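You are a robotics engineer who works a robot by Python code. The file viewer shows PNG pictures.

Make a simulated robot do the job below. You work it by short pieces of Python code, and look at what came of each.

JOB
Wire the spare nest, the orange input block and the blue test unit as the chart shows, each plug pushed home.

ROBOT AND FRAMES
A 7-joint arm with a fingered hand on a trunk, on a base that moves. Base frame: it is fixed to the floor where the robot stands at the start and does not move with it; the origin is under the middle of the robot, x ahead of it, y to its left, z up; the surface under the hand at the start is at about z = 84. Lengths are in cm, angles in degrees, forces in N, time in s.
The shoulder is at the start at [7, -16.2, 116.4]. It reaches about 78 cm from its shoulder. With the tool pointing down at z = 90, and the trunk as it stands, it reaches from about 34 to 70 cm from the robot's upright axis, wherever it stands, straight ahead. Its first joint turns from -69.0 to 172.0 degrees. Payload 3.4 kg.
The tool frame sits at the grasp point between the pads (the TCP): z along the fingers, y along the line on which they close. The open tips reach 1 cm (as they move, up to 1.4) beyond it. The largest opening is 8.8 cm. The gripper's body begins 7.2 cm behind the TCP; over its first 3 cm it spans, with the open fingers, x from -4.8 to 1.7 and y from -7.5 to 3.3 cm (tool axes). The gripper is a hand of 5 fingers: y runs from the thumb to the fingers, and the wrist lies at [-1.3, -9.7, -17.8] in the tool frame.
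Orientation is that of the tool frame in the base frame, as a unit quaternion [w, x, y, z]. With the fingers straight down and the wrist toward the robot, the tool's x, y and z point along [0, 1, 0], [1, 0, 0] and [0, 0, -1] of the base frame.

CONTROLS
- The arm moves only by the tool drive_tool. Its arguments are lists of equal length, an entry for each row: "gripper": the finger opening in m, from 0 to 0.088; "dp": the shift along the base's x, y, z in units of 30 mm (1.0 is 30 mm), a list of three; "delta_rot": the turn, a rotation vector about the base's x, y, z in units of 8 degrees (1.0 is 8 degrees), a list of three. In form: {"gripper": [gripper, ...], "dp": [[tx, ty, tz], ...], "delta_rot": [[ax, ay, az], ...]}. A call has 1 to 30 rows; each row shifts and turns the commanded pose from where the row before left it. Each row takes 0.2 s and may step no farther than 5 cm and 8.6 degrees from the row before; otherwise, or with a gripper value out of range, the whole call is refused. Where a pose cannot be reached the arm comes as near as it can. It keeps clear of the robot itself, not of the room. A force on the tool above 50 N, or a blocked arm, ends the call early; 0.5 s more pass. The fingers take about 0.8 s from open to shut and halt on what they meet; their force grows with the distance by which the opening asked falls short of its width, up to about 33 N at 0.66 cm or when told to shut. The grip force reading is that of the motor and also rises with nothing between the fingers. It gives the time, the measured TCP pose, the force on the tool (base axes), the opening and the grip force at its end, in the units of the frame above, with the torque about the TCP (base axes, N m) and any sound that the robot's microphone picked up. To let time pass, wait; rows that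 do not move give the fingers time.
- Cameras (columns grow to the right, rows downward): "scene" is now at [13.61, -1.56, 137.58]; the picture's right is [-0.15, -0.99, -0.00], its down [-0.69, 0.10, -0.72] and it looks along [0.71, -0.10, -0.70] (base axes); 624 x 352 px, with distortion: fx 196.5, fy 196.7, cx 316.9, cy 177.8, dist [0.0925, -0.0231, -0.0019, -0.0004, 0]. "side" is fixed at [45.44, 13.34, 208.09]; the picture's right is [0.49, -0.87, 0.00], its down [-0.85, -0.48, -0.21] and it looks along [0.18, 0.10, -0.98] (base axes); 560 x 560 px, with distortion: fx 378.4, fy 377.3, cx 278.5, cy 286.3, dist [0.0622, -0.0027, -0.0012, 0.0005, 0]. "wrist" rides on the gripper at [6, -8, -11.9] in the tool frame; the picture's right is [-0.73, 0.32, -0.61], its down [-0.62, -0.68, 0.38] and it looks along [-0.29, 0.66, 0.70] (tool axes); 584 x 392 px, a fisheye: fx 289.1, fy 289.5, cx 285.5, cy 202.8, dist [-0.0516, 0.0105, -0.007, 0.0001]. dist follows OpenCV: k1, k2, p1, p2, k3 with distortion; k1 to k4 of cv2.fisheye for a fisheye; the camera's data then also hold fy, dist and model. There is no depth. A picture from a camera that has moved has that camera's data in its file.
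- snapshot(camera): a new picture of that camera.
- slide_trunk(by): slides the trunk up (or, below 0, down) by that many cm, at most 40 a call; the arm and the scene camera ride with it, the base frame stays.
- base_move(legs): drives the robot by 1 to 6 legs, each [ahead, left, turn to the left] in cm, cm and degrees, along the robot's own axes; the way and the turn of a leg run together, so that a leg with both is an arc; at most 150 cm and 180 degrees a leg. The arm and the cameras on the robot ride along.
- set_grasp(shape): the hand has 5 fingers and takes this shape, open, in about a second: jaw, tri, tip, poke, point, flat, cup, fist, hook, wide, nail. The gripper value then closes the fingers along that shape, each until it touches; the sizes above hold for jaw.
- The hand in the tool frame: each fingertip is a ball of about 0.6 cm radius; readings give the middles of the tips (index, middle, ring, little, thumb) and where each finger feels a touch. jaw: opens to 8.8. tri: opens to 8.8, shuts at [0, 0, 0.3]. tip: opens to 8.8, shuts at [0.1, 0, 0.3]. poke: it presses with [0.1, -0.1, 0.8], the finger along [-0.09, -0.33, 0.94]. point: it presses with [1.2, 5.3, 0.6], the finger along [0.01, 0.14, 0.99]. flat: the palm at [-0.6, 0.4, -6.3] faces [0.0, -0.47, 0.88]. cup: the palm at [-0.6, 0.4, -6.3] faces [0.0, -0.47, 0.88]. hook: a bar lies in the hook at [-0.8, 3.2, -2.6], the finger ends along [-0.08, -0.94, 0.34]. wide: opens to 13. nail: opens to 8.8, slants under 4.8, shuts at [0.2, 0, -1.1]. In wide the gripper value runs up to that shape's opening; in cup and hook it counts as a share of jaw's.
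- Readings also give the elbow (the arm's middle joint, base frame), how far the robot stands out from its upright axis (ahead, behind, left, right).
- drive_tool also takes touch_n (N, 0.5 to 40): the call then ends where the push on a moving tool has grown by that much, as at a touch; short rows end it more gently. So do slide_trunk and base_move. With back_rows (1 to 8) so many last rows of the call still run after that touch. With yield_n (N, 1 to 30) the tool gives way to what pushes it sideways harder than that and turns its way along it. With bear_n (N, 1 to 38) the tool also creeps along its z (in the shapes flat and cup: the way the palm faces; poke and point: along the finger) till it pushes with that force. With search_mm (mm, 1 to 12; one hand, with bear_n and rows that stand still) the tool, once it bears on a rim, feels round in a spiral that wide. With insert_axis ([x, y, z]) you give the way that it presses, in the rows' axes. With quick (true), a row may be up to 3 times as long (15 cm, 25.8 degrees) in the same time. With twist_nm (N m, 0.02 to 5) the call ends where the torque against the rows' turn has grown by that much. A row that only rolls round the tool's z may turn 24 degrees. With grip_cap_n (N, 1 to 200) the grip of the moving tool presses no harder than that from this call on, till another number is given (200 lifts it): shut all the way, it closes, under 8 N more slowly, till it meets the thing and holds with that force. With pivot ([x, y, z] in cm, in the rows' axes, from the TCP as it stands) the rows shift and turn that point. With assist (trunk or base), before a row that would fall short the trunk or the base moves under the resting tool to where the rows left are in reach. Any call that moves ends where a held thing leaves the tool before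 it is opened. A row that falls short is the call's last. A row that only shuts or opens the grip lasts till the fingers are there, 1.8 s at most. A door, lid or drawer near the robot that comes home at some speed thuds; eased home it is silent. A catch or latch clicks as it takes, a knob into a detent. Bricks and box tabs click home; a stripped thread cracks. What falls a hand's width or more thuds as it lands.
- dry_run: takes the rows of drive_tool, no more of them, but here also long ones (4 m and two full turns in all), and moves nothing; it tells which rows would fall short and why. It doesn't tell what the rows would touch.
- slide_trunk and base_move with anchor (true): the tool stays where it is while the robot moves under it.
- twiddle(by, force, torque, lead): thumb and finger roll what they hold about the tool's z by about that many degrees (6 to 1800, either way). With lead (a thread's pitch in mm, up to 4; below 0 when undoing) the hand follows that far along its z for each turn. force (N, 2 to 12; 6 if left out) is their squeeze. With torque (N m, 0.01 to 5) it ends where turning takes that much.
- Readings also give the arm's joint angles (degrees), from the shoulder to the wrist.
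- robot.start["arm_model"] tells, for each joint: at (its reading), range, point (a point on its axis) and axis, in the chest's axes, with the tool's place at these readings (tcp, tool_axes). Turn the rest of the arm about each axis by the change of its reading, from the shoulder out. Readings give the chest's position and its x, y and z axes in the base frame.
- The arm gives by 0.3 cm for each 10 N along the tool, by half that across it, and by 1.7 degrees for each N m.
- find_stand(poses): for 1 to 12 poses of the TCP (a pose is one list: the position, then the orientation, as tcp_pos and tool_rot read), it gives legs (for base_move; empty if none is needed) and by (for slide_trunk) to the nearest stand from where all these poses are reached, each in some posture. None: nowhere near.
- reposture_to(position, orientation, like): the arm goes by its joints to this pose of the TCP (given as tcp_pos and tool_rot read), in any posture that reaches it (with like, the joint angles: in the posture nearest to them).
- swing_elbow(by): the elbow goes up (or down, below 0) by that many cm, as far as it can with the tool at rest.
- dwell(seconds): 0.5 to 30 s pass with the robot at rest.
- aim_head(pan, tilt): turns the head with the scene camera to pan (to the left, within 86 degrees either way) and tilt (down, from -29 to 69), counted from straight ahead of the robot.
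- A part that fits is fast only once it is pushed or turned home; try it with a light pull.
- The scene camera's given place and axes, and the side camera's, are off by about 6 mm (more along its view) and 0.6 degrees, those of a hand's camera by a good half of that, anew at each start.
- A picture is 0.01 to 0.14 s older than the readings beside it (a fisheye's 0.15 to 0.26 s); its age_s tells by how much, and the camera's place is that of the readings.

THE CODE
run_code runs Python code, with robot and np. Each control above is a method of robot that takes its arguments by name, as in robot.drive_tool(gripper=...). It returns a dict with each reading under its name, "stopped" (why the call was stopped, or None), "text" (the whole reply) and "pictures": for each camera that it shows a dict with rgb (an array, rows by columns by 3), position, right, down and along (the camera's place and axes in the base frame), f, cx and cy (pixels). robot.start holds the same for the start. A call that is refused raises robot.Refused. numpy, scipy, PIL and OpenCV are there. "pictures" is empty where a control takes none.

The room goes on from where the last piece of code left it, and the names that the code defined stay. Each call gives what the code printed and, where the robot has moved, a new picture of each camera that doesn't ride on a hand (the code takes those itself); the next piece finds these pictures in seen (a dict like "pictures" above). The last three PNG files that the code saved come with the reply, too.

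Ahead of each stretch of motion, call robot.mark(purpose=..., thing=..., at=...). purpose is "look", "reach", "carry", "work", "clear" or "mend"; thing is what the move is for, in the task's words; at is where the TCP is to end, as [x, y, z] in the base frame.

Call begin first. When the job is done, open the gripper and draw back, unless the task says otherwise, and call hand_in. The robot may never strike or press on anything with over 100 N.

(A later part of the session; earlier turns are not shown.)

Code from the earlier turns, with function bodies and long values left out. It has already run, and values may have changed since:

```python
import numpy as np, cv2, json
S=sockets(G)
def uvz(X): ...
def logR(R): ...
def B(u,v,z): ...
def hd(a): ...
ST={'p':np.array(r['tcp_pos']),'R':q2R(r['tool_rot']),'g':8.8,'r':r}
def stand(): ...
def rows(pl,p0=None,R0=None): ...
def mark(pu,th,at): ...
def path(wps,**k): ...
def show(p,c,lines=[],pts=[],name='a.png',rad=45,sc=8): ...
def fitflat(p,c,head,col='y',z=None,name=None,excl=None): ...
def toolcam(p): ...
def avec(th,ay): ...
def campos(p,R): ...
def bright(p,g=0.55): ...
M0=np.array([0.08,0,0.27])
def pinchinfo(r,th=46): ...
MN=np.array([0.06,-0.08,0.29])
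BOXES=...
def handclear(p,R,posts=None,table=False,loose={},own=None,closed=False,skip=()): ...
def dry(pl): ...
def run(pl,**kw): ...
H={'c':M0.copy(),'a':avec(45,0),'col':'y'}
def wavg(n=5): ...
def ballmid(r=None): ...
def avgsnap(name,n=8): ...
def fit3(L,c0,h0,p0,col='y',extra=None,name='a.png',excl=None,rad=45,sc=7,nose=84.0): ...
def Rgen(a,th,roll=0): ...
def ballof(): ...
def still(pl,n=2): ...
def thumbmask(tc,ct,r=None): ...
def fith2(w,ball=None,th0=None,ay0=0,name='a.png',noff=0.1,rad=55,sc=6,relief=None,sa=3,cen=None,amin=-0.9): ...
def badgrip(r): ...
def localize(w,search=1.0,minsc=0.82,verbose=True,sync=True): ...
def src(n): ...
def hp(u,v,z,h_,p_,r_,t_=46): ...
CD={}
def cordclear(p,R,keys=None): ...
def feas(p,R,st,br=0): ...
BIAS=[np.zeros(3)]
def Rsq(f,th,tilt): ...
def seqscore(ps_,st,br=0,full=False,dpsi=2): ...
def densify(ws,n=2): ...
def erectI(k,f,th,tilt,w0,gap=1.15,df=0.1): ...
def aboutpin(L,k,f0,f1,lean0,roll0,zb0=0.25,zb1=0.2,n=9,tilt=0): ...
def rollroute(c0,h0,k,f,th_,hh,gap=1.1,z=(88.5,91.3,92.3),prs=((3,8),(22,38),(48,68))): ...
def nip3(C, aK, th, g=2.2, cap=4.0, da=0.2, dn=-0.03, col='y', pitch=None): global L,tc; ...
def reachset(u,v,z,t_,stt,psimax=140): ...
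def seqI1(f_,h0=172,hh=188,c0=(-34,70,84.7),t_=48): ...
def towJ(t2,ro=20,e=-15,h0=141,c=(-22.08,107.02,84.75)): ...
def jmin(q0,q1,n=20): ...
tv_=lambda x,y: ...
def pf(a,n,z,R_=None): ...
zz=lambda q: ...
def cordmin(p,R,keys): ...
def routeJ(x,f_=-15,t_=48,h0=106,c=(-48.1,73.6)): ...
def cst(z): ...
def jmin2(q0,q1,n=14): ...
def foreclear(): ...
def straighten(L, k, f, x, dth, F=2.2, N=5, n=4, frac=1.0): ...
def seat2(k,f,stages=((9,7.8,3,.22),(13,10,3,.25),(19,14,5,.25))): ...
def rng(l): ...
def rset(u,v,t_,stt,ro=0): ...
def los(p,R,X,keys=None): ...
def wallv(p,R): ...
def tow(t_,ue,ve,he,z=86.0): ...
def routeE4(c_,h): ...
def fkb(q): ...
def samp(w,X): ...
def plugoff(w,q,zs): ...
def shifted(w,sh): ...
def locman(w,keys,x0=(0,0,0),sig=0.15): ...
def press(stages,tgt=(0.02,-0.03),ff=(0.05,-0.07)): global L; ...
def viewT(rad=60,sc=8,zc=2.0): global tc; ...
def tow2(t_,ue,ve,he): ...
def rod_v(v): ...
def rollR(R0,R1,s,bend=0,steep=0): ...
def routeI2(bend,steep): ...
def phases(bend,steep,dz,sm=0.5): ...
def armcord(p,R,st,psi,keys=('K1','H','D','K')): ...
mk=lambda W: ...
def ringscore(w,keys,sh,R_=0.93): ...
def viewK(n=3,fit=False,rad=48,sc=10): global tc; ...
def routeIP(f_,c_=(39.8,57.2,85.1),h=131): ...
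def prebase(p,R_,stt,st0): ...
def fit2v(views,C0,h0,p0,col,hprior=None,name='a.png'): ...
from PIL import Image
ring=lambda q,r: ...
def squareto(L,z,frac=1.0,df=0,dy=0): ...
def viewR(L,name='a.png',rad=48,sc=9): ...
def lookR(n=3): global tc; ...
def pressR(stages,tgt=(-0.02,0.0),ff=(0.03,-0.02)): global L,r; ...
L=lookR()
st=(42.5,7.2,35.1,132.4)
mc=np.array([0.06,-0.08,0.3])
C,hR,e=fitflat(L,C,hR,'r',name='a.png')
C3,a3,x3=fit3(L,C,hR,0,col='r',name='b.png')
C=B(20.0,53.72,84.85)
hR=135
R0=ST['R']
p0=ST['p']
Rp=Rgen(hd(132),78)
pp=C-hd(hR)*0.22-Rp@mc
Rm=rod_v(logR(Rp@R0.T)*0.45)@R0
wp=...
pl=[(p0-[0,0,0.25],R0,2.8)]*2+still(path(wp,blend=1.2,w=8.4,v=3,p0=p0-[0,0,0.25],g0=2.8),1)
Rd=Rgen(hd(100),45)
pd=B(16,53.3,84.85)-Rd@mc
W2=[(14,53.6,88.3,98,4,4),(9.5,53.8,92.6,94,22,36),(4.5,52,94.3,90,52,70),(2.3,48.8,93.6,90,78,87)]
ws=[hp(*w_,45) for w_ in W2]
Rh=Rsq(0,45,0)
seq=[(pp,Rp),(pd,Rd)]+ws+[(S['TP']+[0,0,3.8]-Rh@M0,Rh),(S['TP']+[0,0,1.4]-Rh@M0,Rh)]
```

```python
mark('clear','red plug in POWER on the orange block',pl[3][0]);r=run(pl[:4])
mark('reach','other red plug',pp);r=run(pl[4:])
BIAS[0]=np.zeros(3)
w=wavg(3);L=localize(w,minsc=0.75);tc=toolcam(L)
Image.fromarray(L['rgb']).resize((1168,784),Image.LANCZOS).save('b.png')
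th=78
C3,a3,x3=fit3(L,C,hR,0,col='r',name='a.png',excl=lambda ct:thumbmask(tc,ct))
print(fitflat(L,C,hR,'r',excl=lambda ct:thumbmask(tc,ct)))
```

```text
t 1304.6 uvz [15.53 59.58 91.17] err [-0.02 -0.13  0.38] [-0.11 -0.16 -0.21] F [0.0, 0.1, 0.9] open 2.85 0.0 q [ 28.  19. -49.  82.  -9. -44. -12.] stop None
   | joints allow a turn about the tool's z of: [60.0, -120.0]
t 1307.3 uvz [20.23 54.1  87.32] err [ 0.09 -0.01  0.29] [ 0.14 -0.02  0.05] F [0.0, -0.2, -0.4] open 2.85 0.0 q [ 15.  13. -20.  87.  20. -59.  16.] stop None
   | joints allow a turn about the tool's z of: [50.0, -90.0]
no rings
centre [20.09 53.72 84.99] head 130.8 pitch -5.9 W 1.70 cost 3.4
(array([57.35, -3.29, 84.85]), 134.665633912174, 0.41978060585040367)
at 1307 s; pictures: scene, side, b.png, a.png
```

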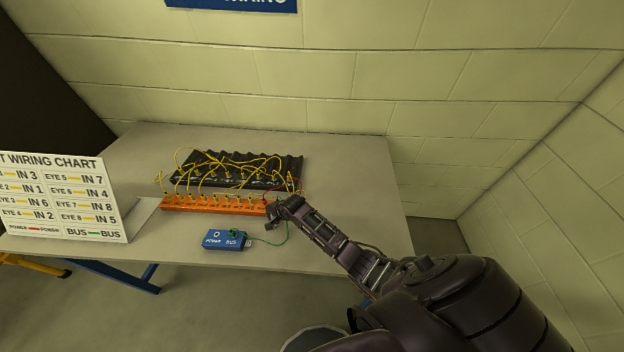

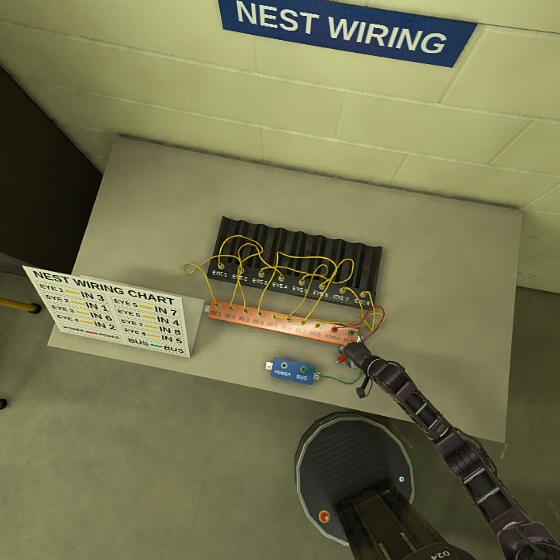

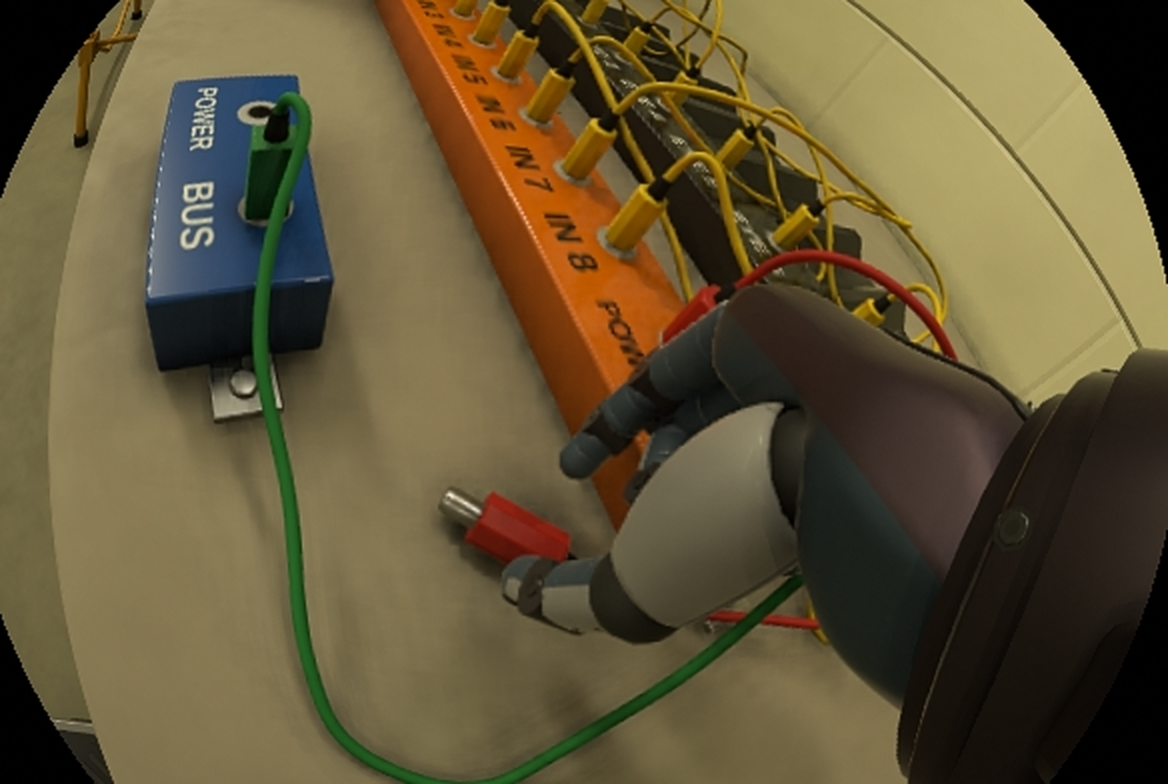

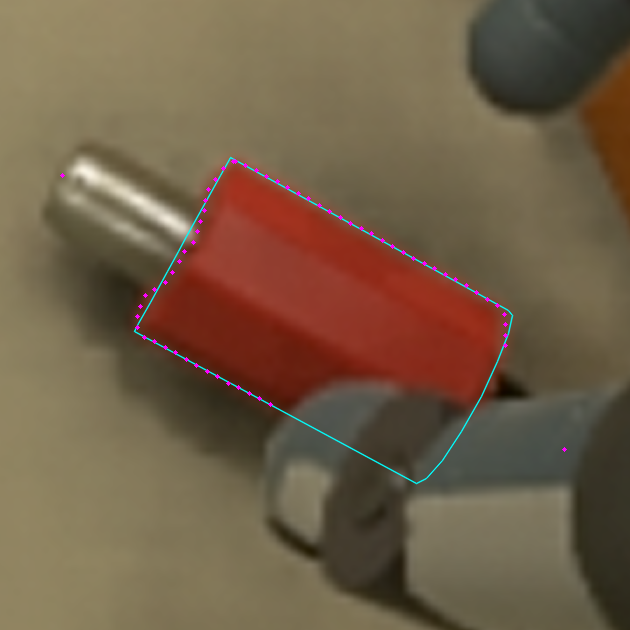

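```python
KEYS=['I8','I7','I6'];L=locman(w,KEYS,x0=(0,0,-0.15),sig=0.25);BIAS[0]=L['t']-w['t'];tc=toolcam(L);ST['p'],ST['R']=L['t'].copy(),L['Rt'].copy()
C,hR,e=fitflat(L,B(20,53.7,84.82),134,'r',excl=lambda ct:thumbmask(tc,ct));print(uvz(C),hR,e)
Rp=Rgen(hd(hR-1),78);tg=lambda C:C-hd(hR)*0.25-[0,0,0.02]
pp=tg(C)-Rp@MN;print(uvz(pp),handclear(pp,Rp,table=True))
r=run([(pp+[0,0,1.3],Rp,2.8),(pp+[0,0,0.6],Rp,2.8),(pp+[0,0,0.2],Rp,2.8),(pp+[0,0,0.2],Rp,2.8)],touch_n=3)
w=wavg(3);L=locman(w,KEYS,sig=0.15);tc=toolcam(L);ST['p'],ST['R']=L['t'].copy(),L['Rt'].copy()
C2,h2,e=fitflat(L,C,hR,'r',excl=lambda ct:thumbmask(tc,ct),name='a.png');print(uvz(C2),h2,e)
print('to go',uvz(tg(C2)-(L['t']+L['Rt']@MN)),r['fingertips'])
show(bright(tc,0.75),M0+avec(46,0)*1.2,[],[],'b.png',rad=75,sc=6)
```

```text
shift [-0.27  0.12  0.02] score [np.float64(0.81), np.float64(0.81), np.float64(0.78)]
[19.76 53.97 84.82] 134.55415758297957 0.42481950621527975
[19.97 54.29 85.07] (0.1, 'itip/5')
t 1308.7 uvz [20.32 54.04 85.46] err [-0.13 -0.4   0.19] [-0.37 -0.28 -0.01] F [1.0, -0.6, 2.8] open 2.85 0.1 q [ 16.  13. -21.  83.  21. -55.  13.] stop None
   | touch: [-, -, [-2.62, 2.22, -2.47], -, -]
   | joints allow a turn about the tool's z of: [60.0, -80.0]
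shift [ 0.13  0.12 -0.05] score [np.float64(0.77), np.float64(0.78), np.float64(0.73)]
[19.94 54.05 84.82] 135.14369329580487 0.9783332845460198
to go [-0.    0.02 -0.32] [[-0.02, 1.98, 0.26], [-0.77, -0.33, -4.04], [-2.14, -0.57, -4.63], [-3.05, -0.72, -5.25], [-0.02, -2.16, 0.18]]
at 1309 s; pictures: scene, side, a.png, b.png
```

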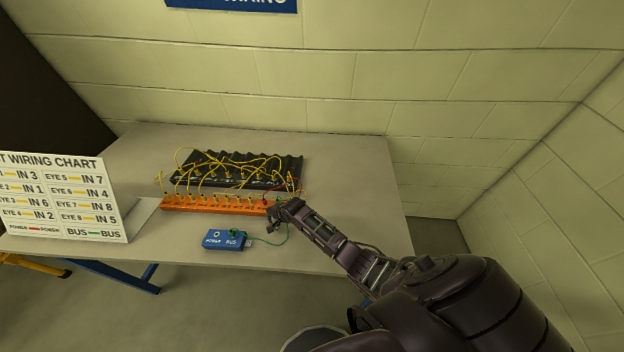

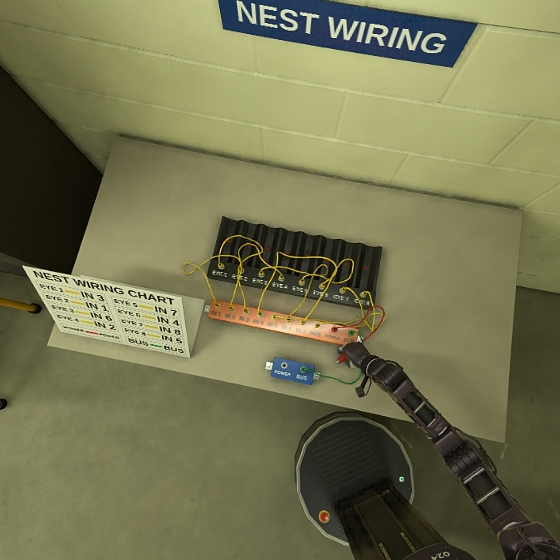

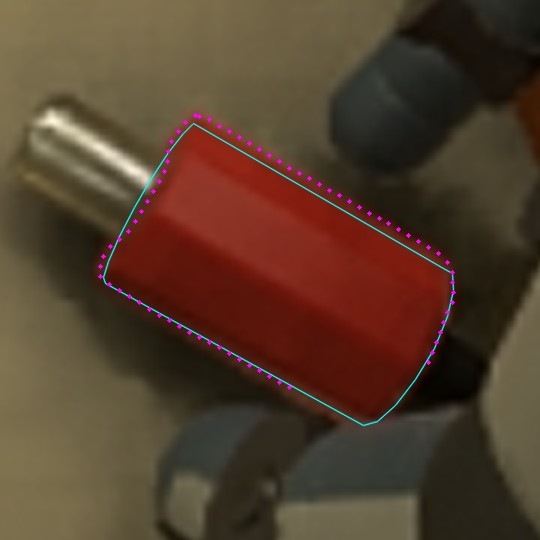

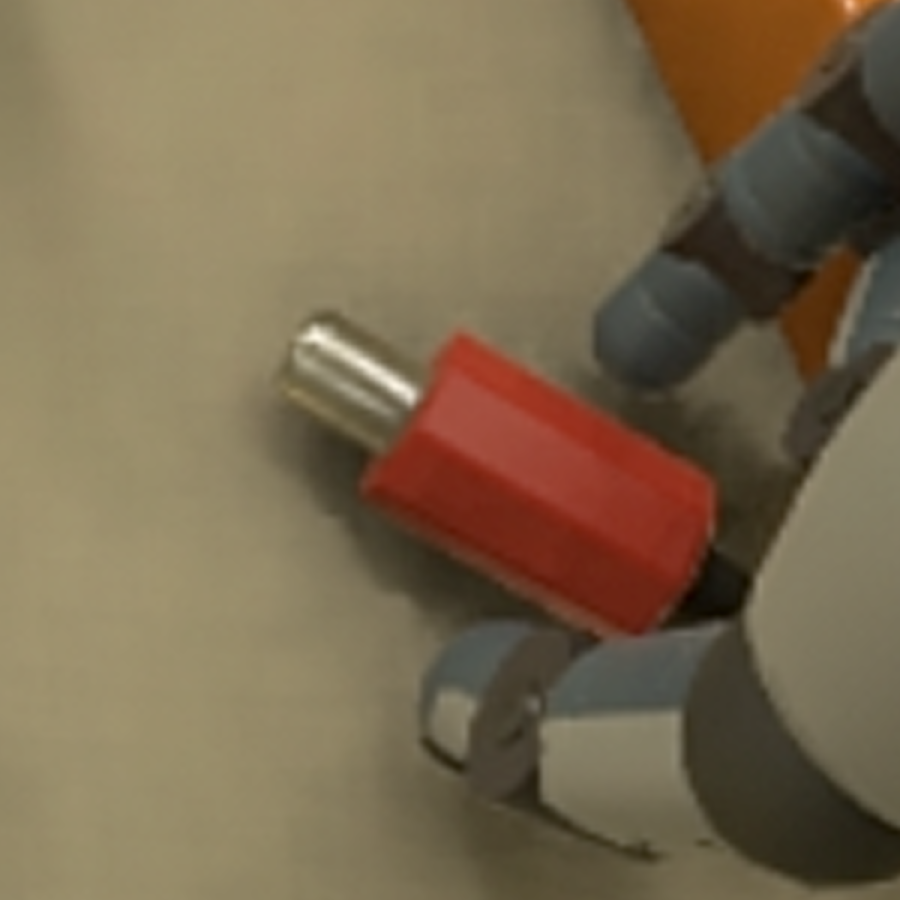

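```python
C=C2;hR=135;th=86
Rp=Rgen(hd(132),th);pp=tg(C)+[0,0,0.03]-Rp@MN
kn=np.array([-2.62,2.22,-2.47]);print(uvz(ST['p']+ST['R']@kn),uvz(pp+Rp@kn))
Rm=rod_v(logR(Rp@ST['R'].T)*0.6)@ST['R'];pm=tg(C)+[0,0,0.27]-Rm@MN
r=run([(pm,Rm,2.8),(pp,Rp,2.8),(pp,Rp,2.8)],touch_n=3)
w=wavg(3);L=locman(w,KEYS,sig=0.15);tc=toolcam(L);ST['p'],ST['R']=L['t'].copy(),L['Rt'].copy()
C2,a2,x3=fit3(L,C,hR,0,col='r',extra=lambda c,a:[a[2]/0.015],name='a.png',excl=lambda ct:thumbmask(tc,ct))
print('to go',uvz(tg(C2)-(L['t']+L['Rt']@MN)),r['fingertips'])
```

```text
[20.84 58.07 87.28] [20.71 57.86 87.4 ]
t 1309.5 uvz [20.22 54.12 85.  ] err [-0.18 -0.16 -0.12] [0.16 0.23 0.22] F [-0.8, -0.8, -0.1] open 2.85 0.1 q [ 16.  12. -24.  84.  10. -57.  19.] stop None
   | joints allow a turn about the tool's z of: [50.0, -90.0]
shift [ 0.25 -0.2   0.27] score [np.float64(0.65), np.float64(0.7), np.float64(0.75)]
centre [19.99 53.95 84.89] head 134.9 pitch -0.3 W 1.76 cost 14.0
to go [-0.03  0.17 -0.11] [[-0.02, 1.98, 0.26], [-0.77, -0.33, -4.04], [-2.14, -0.57, -4.63], [-3.05, -0.72, -5.25], [-0.02, -2.16, 0.18]]
at 1310 s; pictures: scene, side, a.png
```

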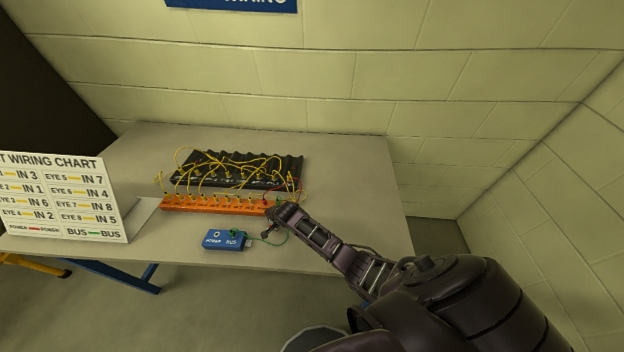

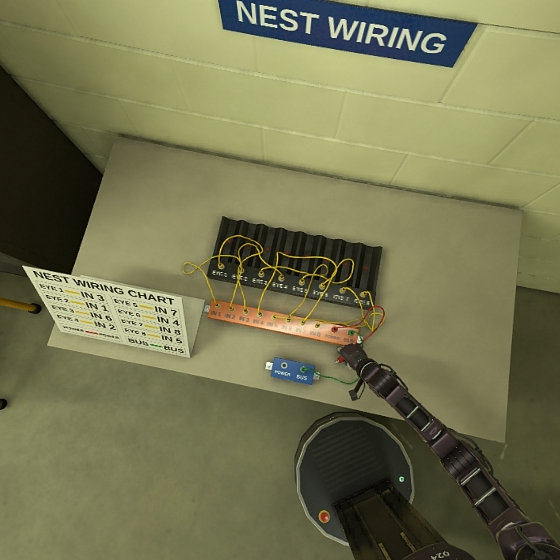

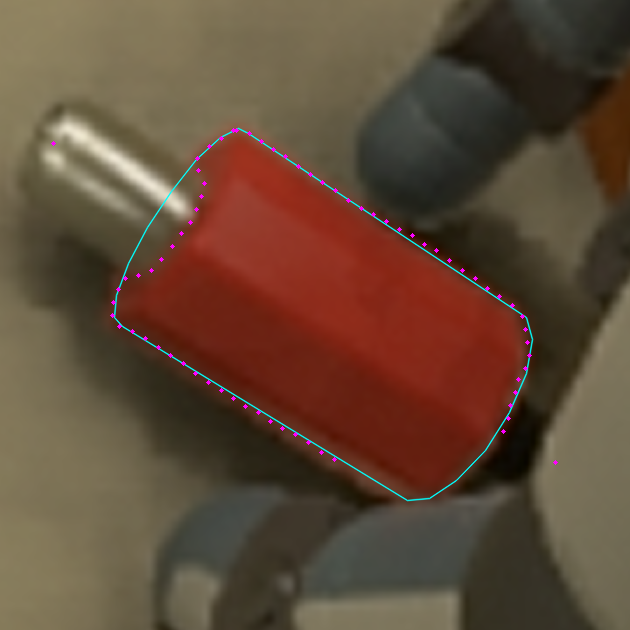

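```python
R=ST['R'];p1=ST['p']+B(-0.02,0.05,0.02)-B(0,0,0)
r=run([(p1,R,0)]*3,grip_cap_n=3.5);pinchinfo(r,th);print(badgrip(r))
w=wavg(3);tc=toolcam(w)
H.update(c=ballmid()+avec(86,0)*0.25,a=avec(86,0),col='r');x=fith2(w,noff=0.0,name='a.png',cen=M0+avec(70,0)*1.0)
b=ballmid();c0=ST['p']+ST['R']@b;print(uvz(c0))
def dragpl(c0,n=14):
    out=[];u0=uvz(c0)
    for i in range(1,n+1):
        s=i/n;s=s*s*(3-2*s);s2=np.clip((i/n-0.22)/0.78,0,1);s2=s2*s2*(3-2*s2)*0.5+0.5*s2
        uv=u0[:2]+(np.array([15.9,52.6])-u0[:2])*s+np.array([0.1,-0.55])*np.sin(np.pi*s);R=Rgen(hd(132-22*s2),86-44*s2)
        out.append((B(uv[0],uv[1],u0[2]+0.03)-R@b,R,0))
    return out
pl=still(dragpl(c0),1)
for p_,R_,_ in pl: print(uvz(p_).round(1),uvz(p_+R_@kn).round(1),handclear(p_,R_,closed=True),round(float(cordmin(p_,R_,['G'])),1))
print(dry(pl))
```

```text
t 1310.9 uvz [20.37 54.13 85.11] err [ 0.07 -0.18 -0.17] [-0.04  0.04 -0.  ] F [0.3, -0.4, 0.4] open 1.41 3.7 q [ 16.  12. -24.  84.  10. -57.  19.] stop None
   | mean force: [-0.14, -0.05, -0.37]
   | touch: [[0.01, 0.8, 0.31], -, -, -, [0.11, -0.96, 0.2]]
   | joints allow a turn about the tool's z of: [50.0, -100.0]
   index centre f -0.08 y 1.19 a 0.04 contact-centre f 0.13 y -0.39 a -0.11
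   thumb centre f -0.07 y -1.37 a -0.10 contact-centre f 0.00 y 0.41 a 0.12
False
in hand c [ 0.4  -0.14  0.3 ] theta 78.5 ay 0.3 W 1.76 cost 12.9 along 0.35
[20.18 54.   85.1 ]
[20.1 54.1 85.3] [20.7 57.6 87.6] (1.2, 'rpip/0') 1.5
[20.  53.9 85.3] [20.5 57.5 87.6] (1.3, 'rpip/0') 1.7
[19.7 53.7 85.3] [20.3 57.3 87.6] (1.4, 'rpip/0') 2.0
[19.4 53.5 85.3] [20.1 57.1 87.5] (1.4, 'rpip/0') 2.2
[19.  53.3 85.3] [19.9 56.9 87.3] (1.4, 'rpip/0') 2.3
[18.6 53.1 85.3] [19.8 56.7 87.1] (1.2, 'lpip/0') 2.5
[18.2 52.9 85.3] [19.6 56.6 86.8] (1.0, 'lpip/0') 2.2
[17.7 52.8 85.3] [19.4 56.5 86.5] (0.9, 'lpip/0') 1.8
[17.3 52.7 85.3] [19.2 56.4 86.2] (0.8, 'lpip/0') 1.4
[16.9 52.7 85.3] [19.  56.3 85.9] (0.9, 'lpip/0') 1.0
[16.6 52.7 85.2] [18.9 56.2 85.6] (1.0, 'lpip/0') 0.6
[16.3 52.7 85.2] [18.7 56.2 85.3] (1.1, 'ipip/0') 0.3
[16.1 52.7 85.2] [18.6 56.1 85.1] (1.0, 'ipip/0') -0.0
[16.  52.7 85.2] [18.7 56.1 84.9] (0.9, 'ipip/0') -0.3
[16.  52.7 85.2] [18.7 56.1 84.9] (0.9, 'ipip/0') -0.3
True
at 1311 s; pictures: scene, side, a.png
```

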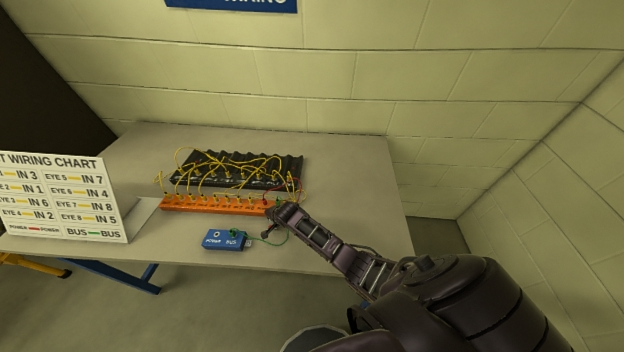

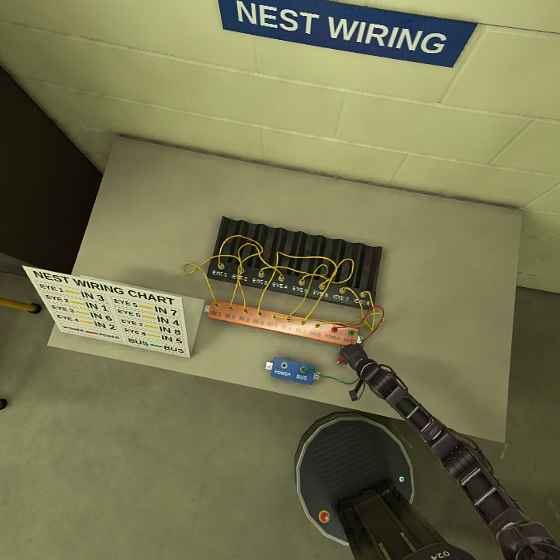

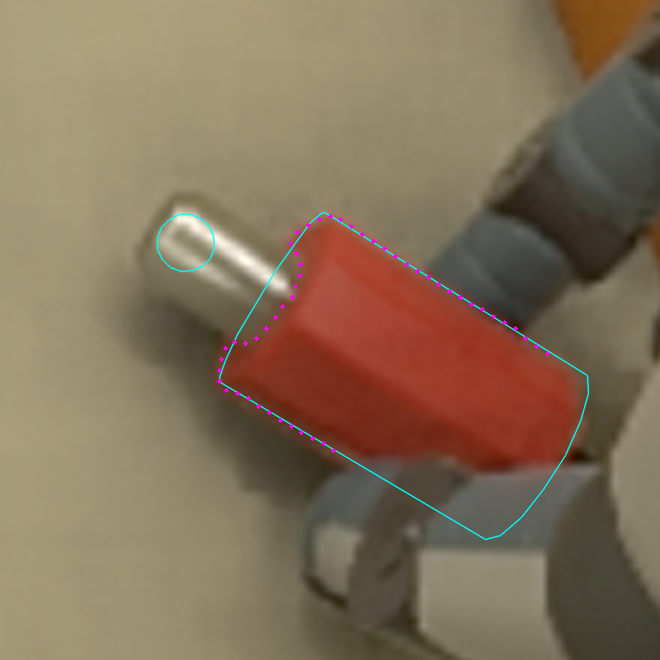

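```python
def dragpl(c0,n=13):
    out=[];u0=uvz(c0)
    for i in range(1,n+1):
        s=i/n;s=s*s*(3-2*s);s2=np.clip((i/n-0.22)/0.78,0,1);s2=s2*s2*(3-2*s2)*0.5+0.5*s2
        uv=u0[:2]+(np.array([15.7,52.7])-u0[:2])*s+np.array([0.1,-0.55])*np.sin(np.pi*s);R=Rgen(hd(132-22*s2),86-41*s2)
        out.append((B(uv[0],uv[1],u0[2]+0.0)-R@b,R,0))
    return out
pl=still(dragpl(c0),1)
mark('carry','other red plug to POWER on the blue unit',S['TP']+[0,0,4])
r=run(pl,grip_cap_n=3.5,touch_n=6);th=46;pinchinfo(r,th);print(badgrip(r))
w=wavg(3);tc=toolcam(w)
H.update(c=ballmid()+avec(50,0)*0.3,a=avec(50,0),col='r');x=fith2(w,noff=0.0,name='a.png')
Image.fromarray(w['rgb']).resize((1168,784),Image.LANCZOS).save('b.png')
```

```text
t 1314.3 uvz [15.93 52.91 85.05] err [ 0.09 -0.07 -0.14] [-0.02  0.35 -0.05] F [0.7, 0.2, 0.4] open 1.11 2.4 q [ 12.  13. -23.  75.  34. -27.  38.] stop None
   | touch: [[0.1, 0.67, 0.21], -, -, -, [-0.05, -1.17, 0.4]]
   | joints allow a turn about the tool's z of: [50.0, -10.0]
   index centre f 0.10 y 1.06 a 0.04 contact-centre f -0.16 y -0.39 a -0.07
   thumb centre f 0.12 y -1.28 a -0.07 contact-centre f 0.06 y 0.11 a 0.06
False
in hand c [ 0.37 -0.12  0.59] theta 50.9 ay -2.4 W 1.77 cost 3.9 along 0.45
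at 1316 s; pictures: scene, side, a.png, b.png
```

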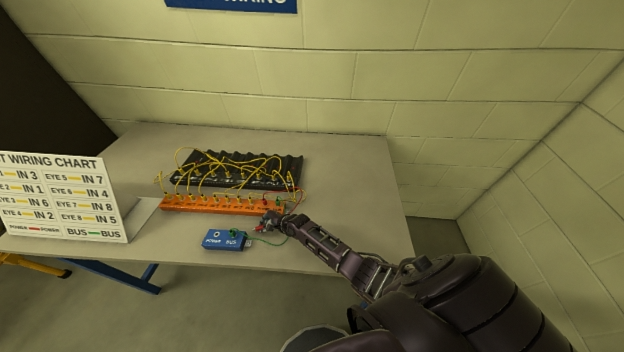

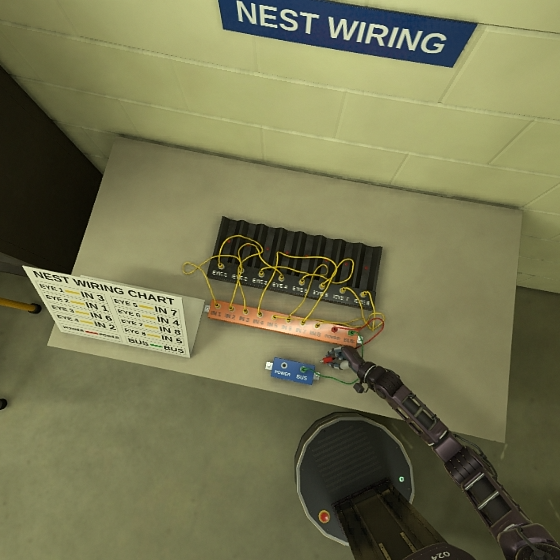

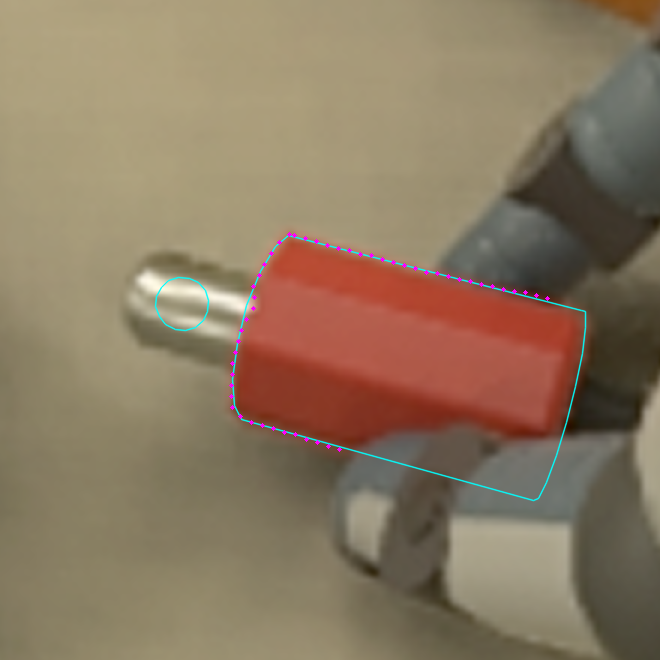

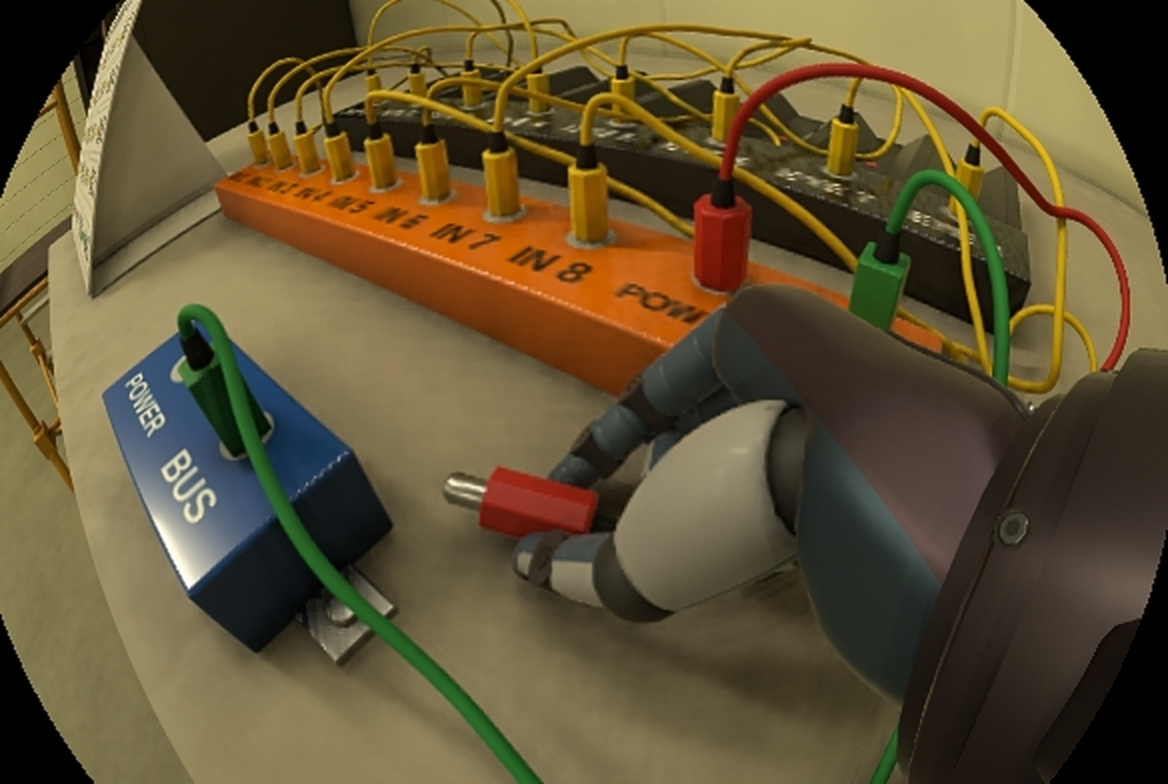

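```python
Href=(H['c'].copy(),H['a'].copy());k='TP';f=0;th=48
print(w['t']-ST['p'], uvz(BIAS[0]+B(0,0,0)))
ST['p'],ST['R']=w['t'].copy(),w['Rt'].copy()
W2=[(14.2,53.2,87.6,108,3,4),(10.2,54.0,91.2,103,22,36),(5.2,52.6,92.9,95,52,70),(2.4,49.2,92.9,90,78,87)]
ws=[hp(*w_,48) for w_ in W2]
pl,ph,Rh=erectI(k,f,50,0,ws,gap=1.3,df=0.1)
for p_,R_,_ in pl: print(uvz(p_).round(1),uvz(p_+R_@ballof()).round(1),handclear(p_,R_,closed=True),round(float(cordmin(p_,R_,['G'])),1))
print(dry(pl))
s1=avgsnap('side',6);s2=avgsnap('scene',6)
a=show(bright(s1,0.7),B(20,60,88),[],[],None,rad=50,sc=7);b_=show(bright(s2,0.7),B(20,60,88),[],[],None,rad=50,sc=7)
Image.fromarray(np.hstack([a,b_])).save('a.png')
```

```text
[ 0.11  0.26 -0.13] [-0.27  0.12  0.02]
[15.2 53.1 86. ] [12.5 51.9 86. ] (1.0, 'lpip/0') 1.3
[14.4 53.3 87.6] [11.7 52.2 87.4] (1.8, 'lpip/0') 2.9
[13.5 53.4 88.6] [10.8 52.4 88.1] (2.8, 'ttip/1') 2.8
[12.6 53.6 89.4] [ 9.9 52.6 88.7] (2.7, 'ttip/1') 2.8
[11.7 53.7 90.2] [ 9.1 52.8 89.2] (2.9, 'ttip/1') 2.5
[10.8 53.9 91. ] [ 8.3 53.1 89.8] (3.5, 'ttip/1') 2.2
[ 9.9 53.8 91.6] [ 7.4 53.1 90.2] (3.6, 'tip/24') 1.7
[ 8.9 53.5 91.9] [ 6.6 52.9 90.2] (3.0, 'tip/24') 1.1
[ 8.  53.2 92.2] [ 5.8 52.7 90.3] (2.5, 'tip/24') 0.7
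[ 7.  53.  92.6] [ 5.  52.5 90.4] (2.2, 'tmcp/24') 0.2
[ 6.  52.7 92.9] [ 4.3 52.4 90.6] (1.9, 'tmcp/24') 0.3
[ 5.1 52.2 93.1] [ 3.6 52.1 90.6] (1.9, 'tmcp/24') 0.7
[ 4.3 51.3 93.1] [ 3.1 51.2 90.5] (2.1, 'tmcp/24') 1.3
[ 3.5 50.3 93.1] [ 2.6 50.3 90.3] (2.5, 'tip/24') 2.1
[ 2.7 49.4 93.1] [ 2.2 49.4 90.2] (3.1, 'tip/24') 3.0
[ 2.2 48.6 92.7] [ 2.1 48.7 89.7] (3.4, 'tip/24') 3.4
[ 1.9 48.1 92.2] [ 2.1 48.3 89.2] (3.6, 'tip/24') 3.7
[ 1.9 48.  91.6] [ 2.1 48.1 88.7] (3.3, 'itip/1') 3.7
[ 1.9 48.  91.6] [ 2.1 48.1 88.7] (3.3, 'itip/1') 3.7
True
at 1318 s; pictures: scene, side, a.png
```

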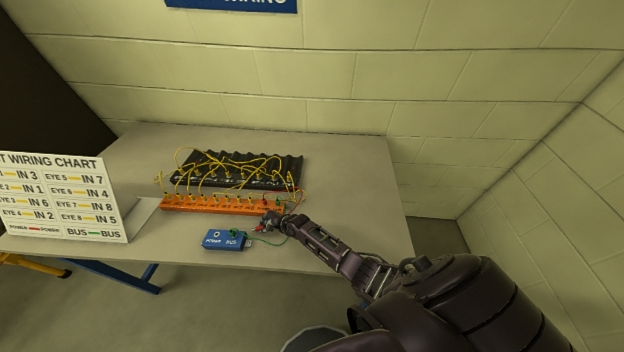

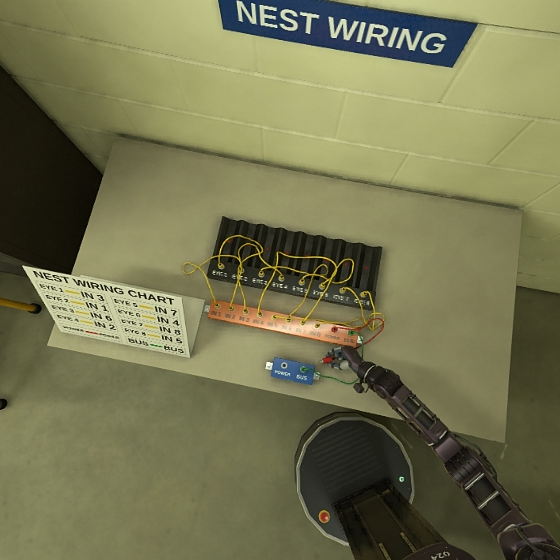

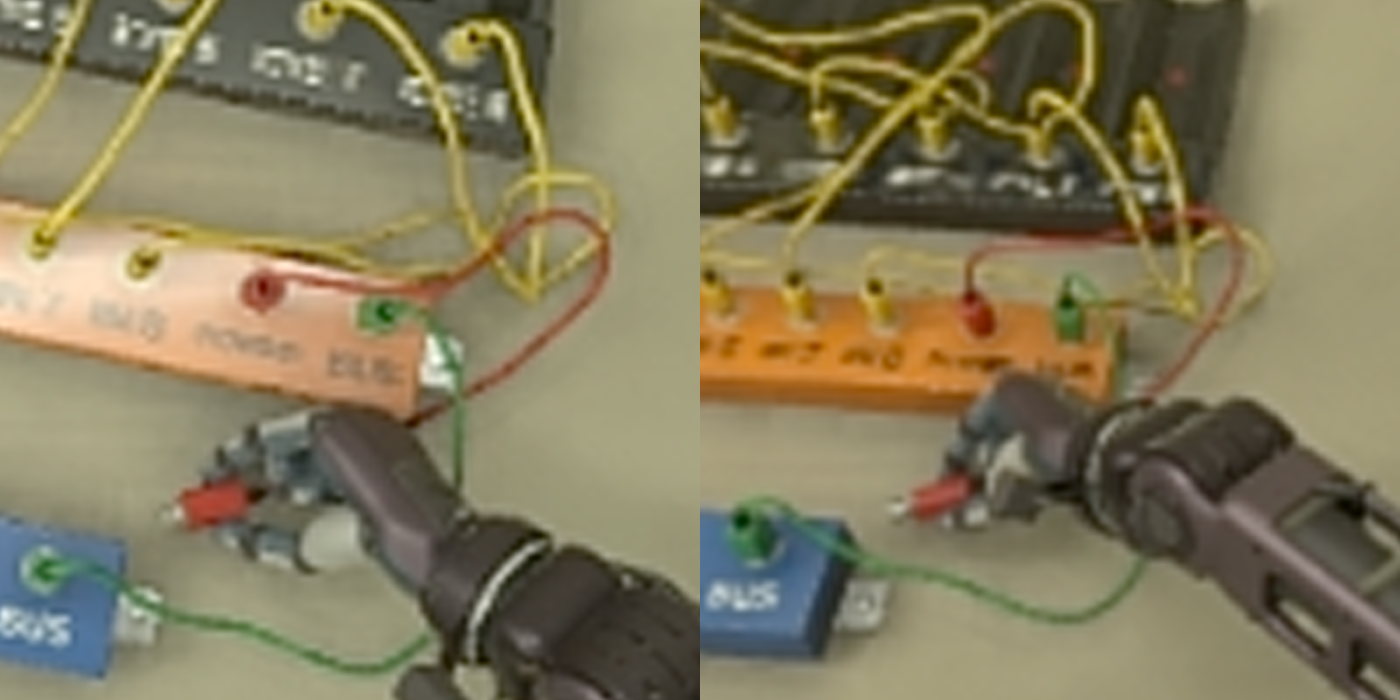

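```python
W2=[(14.2,53.3,87.6,108,3,4),(10.2,54.6,91.2,103,22,36),(5.0,53.4,92.9,95,52,70)]
ws=[hp(*w_,48) for w_ in W2]
pl=still(path([q+(0,) for q in ws],blend=1.5,w=8.4,v=2.5),0)
print([round(float(cordmin(p_,R_,['G'])),1) for p_,R_,_ in pl],dry(pl))
r=run(pl,grip_cap_n=4.8);pinchinfo(r,th);print(badgrip(r))
w=wavg(3);tc=toolcam(w);x=fith2(w,noff=0.0,name='c.png')
Image.fromarray(w['rgb']).resize((1168,784),Image.LANCZOS).save('b.png')
s1=avgsnap('side',6);s2=avgsnap('scene',6)
a=show(bright(s1,0.7),B(16,58,88),[],[],None,rad=55,sc=7);b_=show(bright(s2,0.7),B(16,58,88),[],[],None,rad=55,sc=7)
Image.fromarray(np.hstack([a,b_])).save('a.png')
```

```text
[1.3, 3.0, 3.0, 3.1, 2.7, 2.5, 2.1, 1.5, 1.1, 0.8, 0.9, 1.1] True
t 1321.0 uvz [ 5.35 52.92 93.15] err [-0.26 -0.33  0.03] [ 0.19 -0.26 -0.23] F [-0.1, 0.3, 0.7] open 0.94 3.0 q [ 20.  -1. -41.  71. -60. -31.  49.] stop None
   | touch: [[0.08, 0.62, 0.26], -, -, -, [0.01, -1.14, 0.19]]
   | joints allow a turn about the tool's z of: [10.0, -160.0]
   index centre f 0.04 y 0.99 a 0.01 contact-centre f -0.05 y -0.37 a -0.02
   thumb centre f 0.11 y -1.48 a -0.08 contact-centre f -0.12 y 0.34 a -0.03
False
in hand c [ 0.4  -0.23  0.43] theta 62.5 ay -3.4 W 1.78 cost 12.3 along 0.41
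at 1322 s; pictures: scene, side, c.png, b.png, a.png
```

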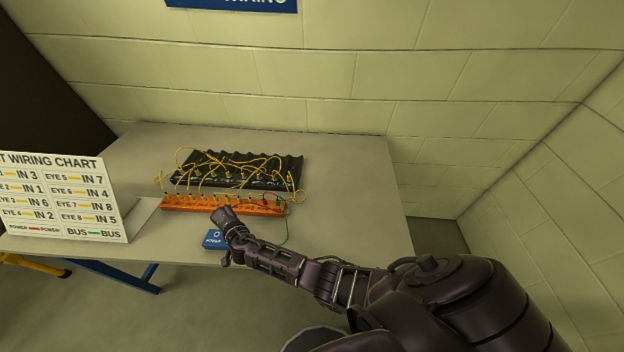

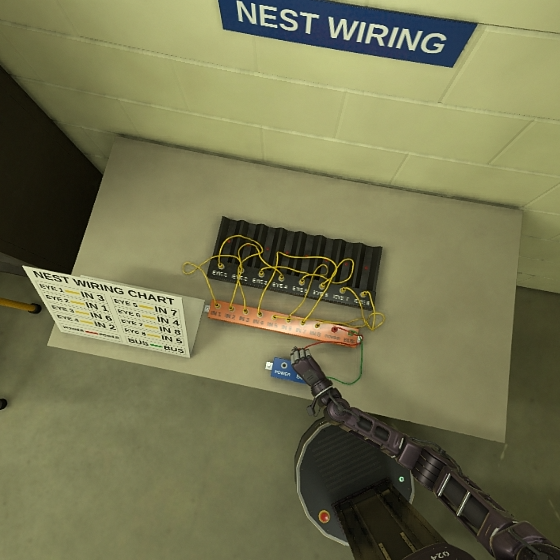

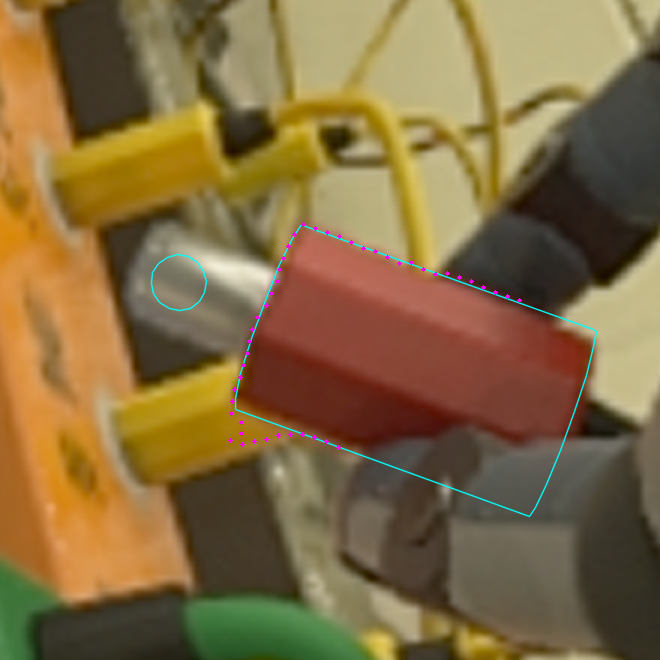

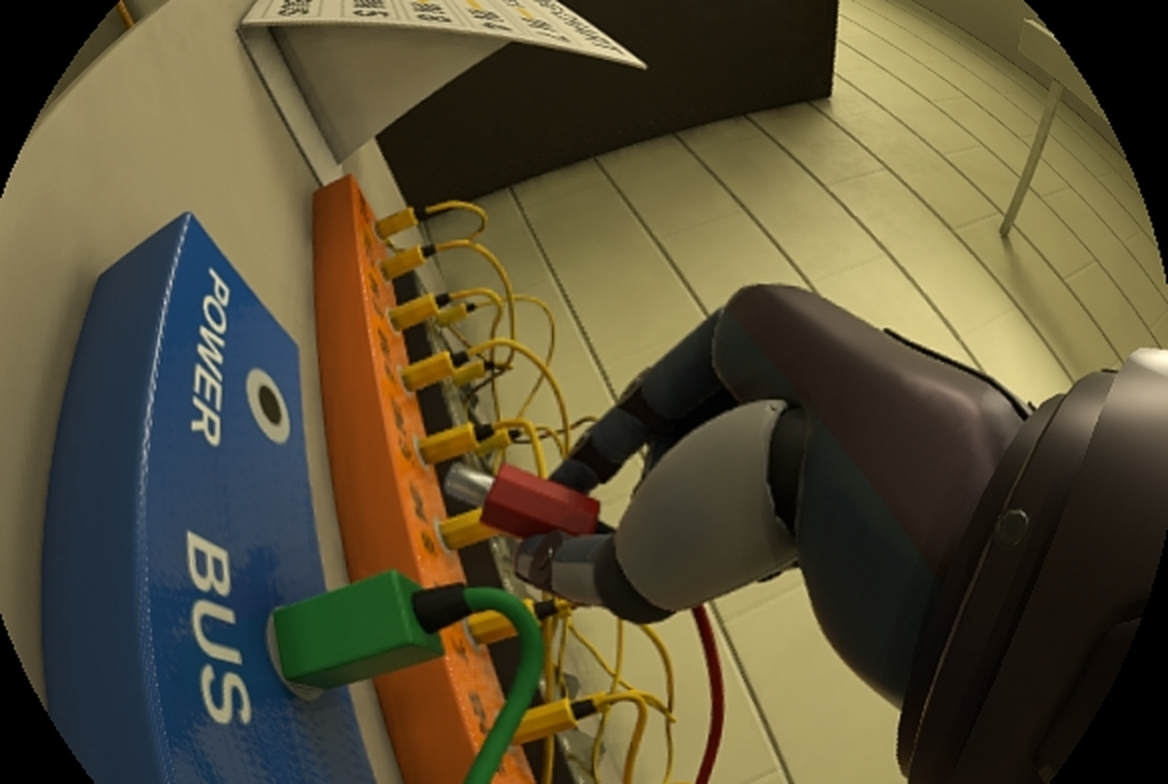

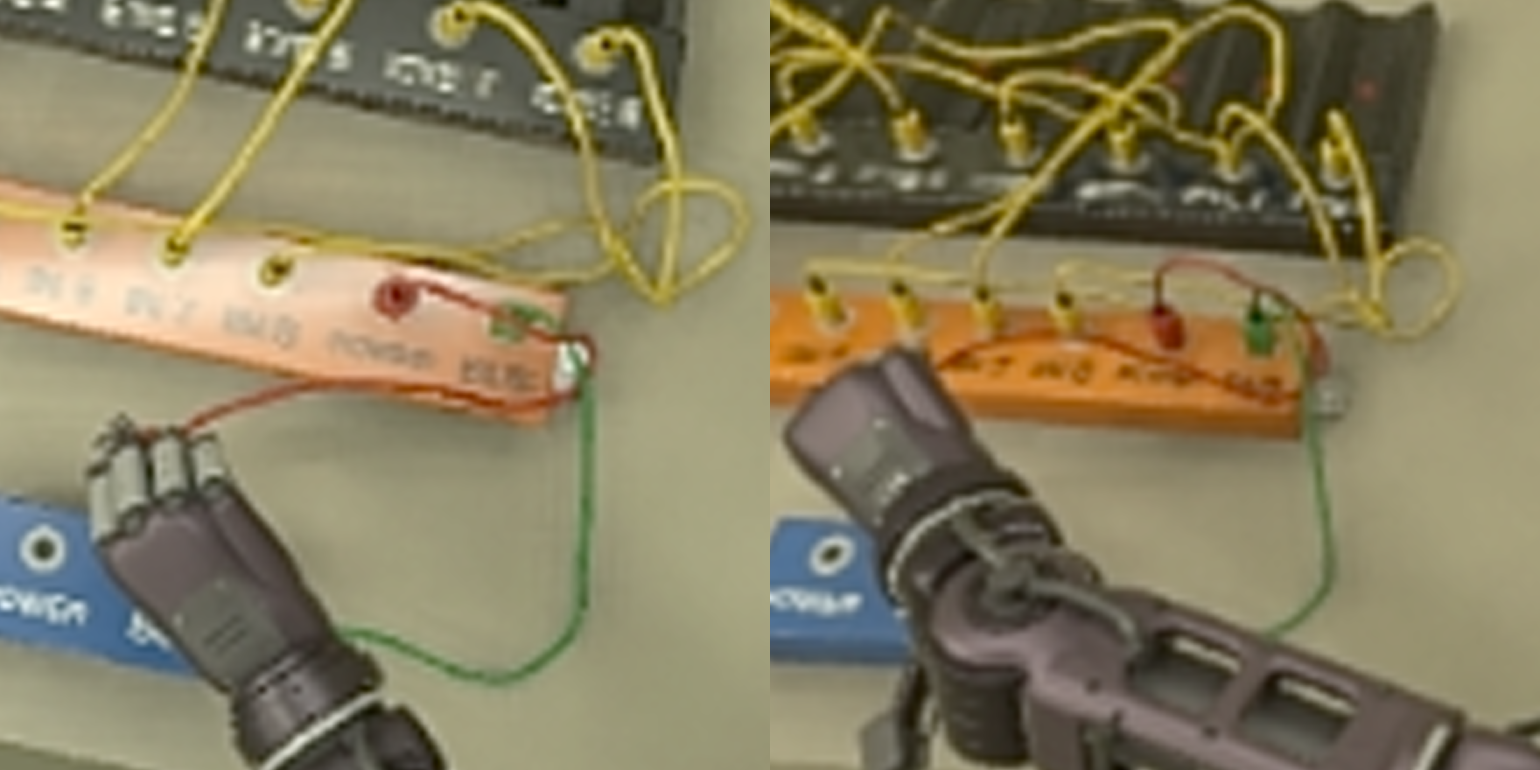

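```python
L=localize(w,minsc=0.75);Href=(H['c'].copy(),H['a'].copy())
for th_ in (58,66,74):
  for f_ in (10,20,28,35):
    R=Rsq(f_,th_,0);pp=S['TP']+[0,0,1.45]-R@M0;o=feas(pp,R,st)
    print('TP',th_,f_,handclear(pp,R,closed=True,table=True,skip=()),'%.1f'%cordmin(pp,R,['G']),campos(pp,R).round(1),len(o),o[len(o)//4] if o else None)
print(ST['r']['text'])
```

```text
rings ['TP'] letters 0 shift uvz [-0.02 -0.1  -0.21] rot [-0.01 -0.    0.01] rms px 0.03
TP 58 10 (0.8, 'itip/1') 2.6 [13.2 35.4 90.4] 30 (29, [24, -6, -48, 63, -39, -33, -9])
TP 58 20 (0.8, 'itip/1') 1.8 [15.2 37.5 90.4] 31 (25, [21, -4, -42, 67, -19, -24, -36])
TP 58 28 (0.6, 'tmcp/24') 1.1 [16.5 39.5 90.4] 32 (25, [21, -2, -39, 68, 6, -21, -63])
TP 58 35 (0.1, 'tmcp/24') 0.6 [17.5 41.3 90.4] 32 (25, [21, 0, -37, 67, 31, -22, -90])
TP 66 10 (0.8, 'itip/1') 2.9 [13.2 35.3 88.4] 29 (29, [22, -7, -50, 59, -58, -32, 5])
TP 66 20 (0.8, 'itip/1') 2.1 [15.2 37.5 88.4] 30 (25, [19, -4, -43, 64, -45, -19, -16])
TP 66 28 (0.7, 'tmcp/24') 1.4 [16.6 39.4 88.4] 32 (25, [19, -2, -40, 65, -13, -12, -50])
TP 66 35 (0.1, 'tmcp/24') 0.9 [17.5 41.2 88.4] 32 (25, [20, 0, -38, 65, 36, -11, -100])
TP 74 10 (0.8, 'itip/1') 3.2 [13.1 35.5 86.4] 29 (29, [22, -9, -51, 53, -79, -33, 20])
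TP 74 20 (0.8, 'itip/1') 2.4 [15.1 37.7 86.4] 30 (25, [19, -5, -44, 58, -82, -17, 16])
TP 74 28 (0.3, 'cam/5') 1.8 [16.5 39.6 86.4] 26 (40, [23, 2, -54, 61, -78, -15, 23])
TP 74 35 (0.1, 'tmcp/24') 1.3 [17.4 41.4 86.4] 21 (59, [32, 8, -71, 61, -82, -16, 42])
t: 1321.0
tcp_pos: [52.15, 10.49, 93.15]
tool_rot: [0.28, 0.109, 0.91, 0.286]
wrist_force: [-0.1, 0.3, 0.7]
torque: [-0.01, 0.03, 0.01]
opening: 0.94
finger_force: 3.0
shape: tip
fingertips: [[0.06, 0.99, 0.31], [-0.72, -0.33, -4.51], [-2.11, -0.52, -5.19], [-3.04, -0.61, -5.56], [-0.05, -1.48, 0.3]]
touch: [[0.08, 0.62, 0.26], -, -, -, [0.01, -1.14, 0.19]]
joint angles: [20.1, -0.8, -40.6, 71.3, -60.0, -30.9, 48.9]
elbow: [42.46, -31.86, 104.27]
joints allow a turn about the tool's z of: [10.0, -160.0]
trunk travel left (down, up): [-81.0, 13.0]
robot x, y, heading: [19.37, -38.47, 52.2]
stands out: [60.9, 26.1, 26.1, 26.1]
chest position: [19.48, -39.13, 132.45]
chest axes: [[0.6131, 0.79, -0.0005], [-0.79, 0.6131, 0.0007], [0.0008, 0.0, 1.0]]
head pan, tilt: [-30.1, 47.9]
at 1322 s; pictures: none, as the robot has not moved
```

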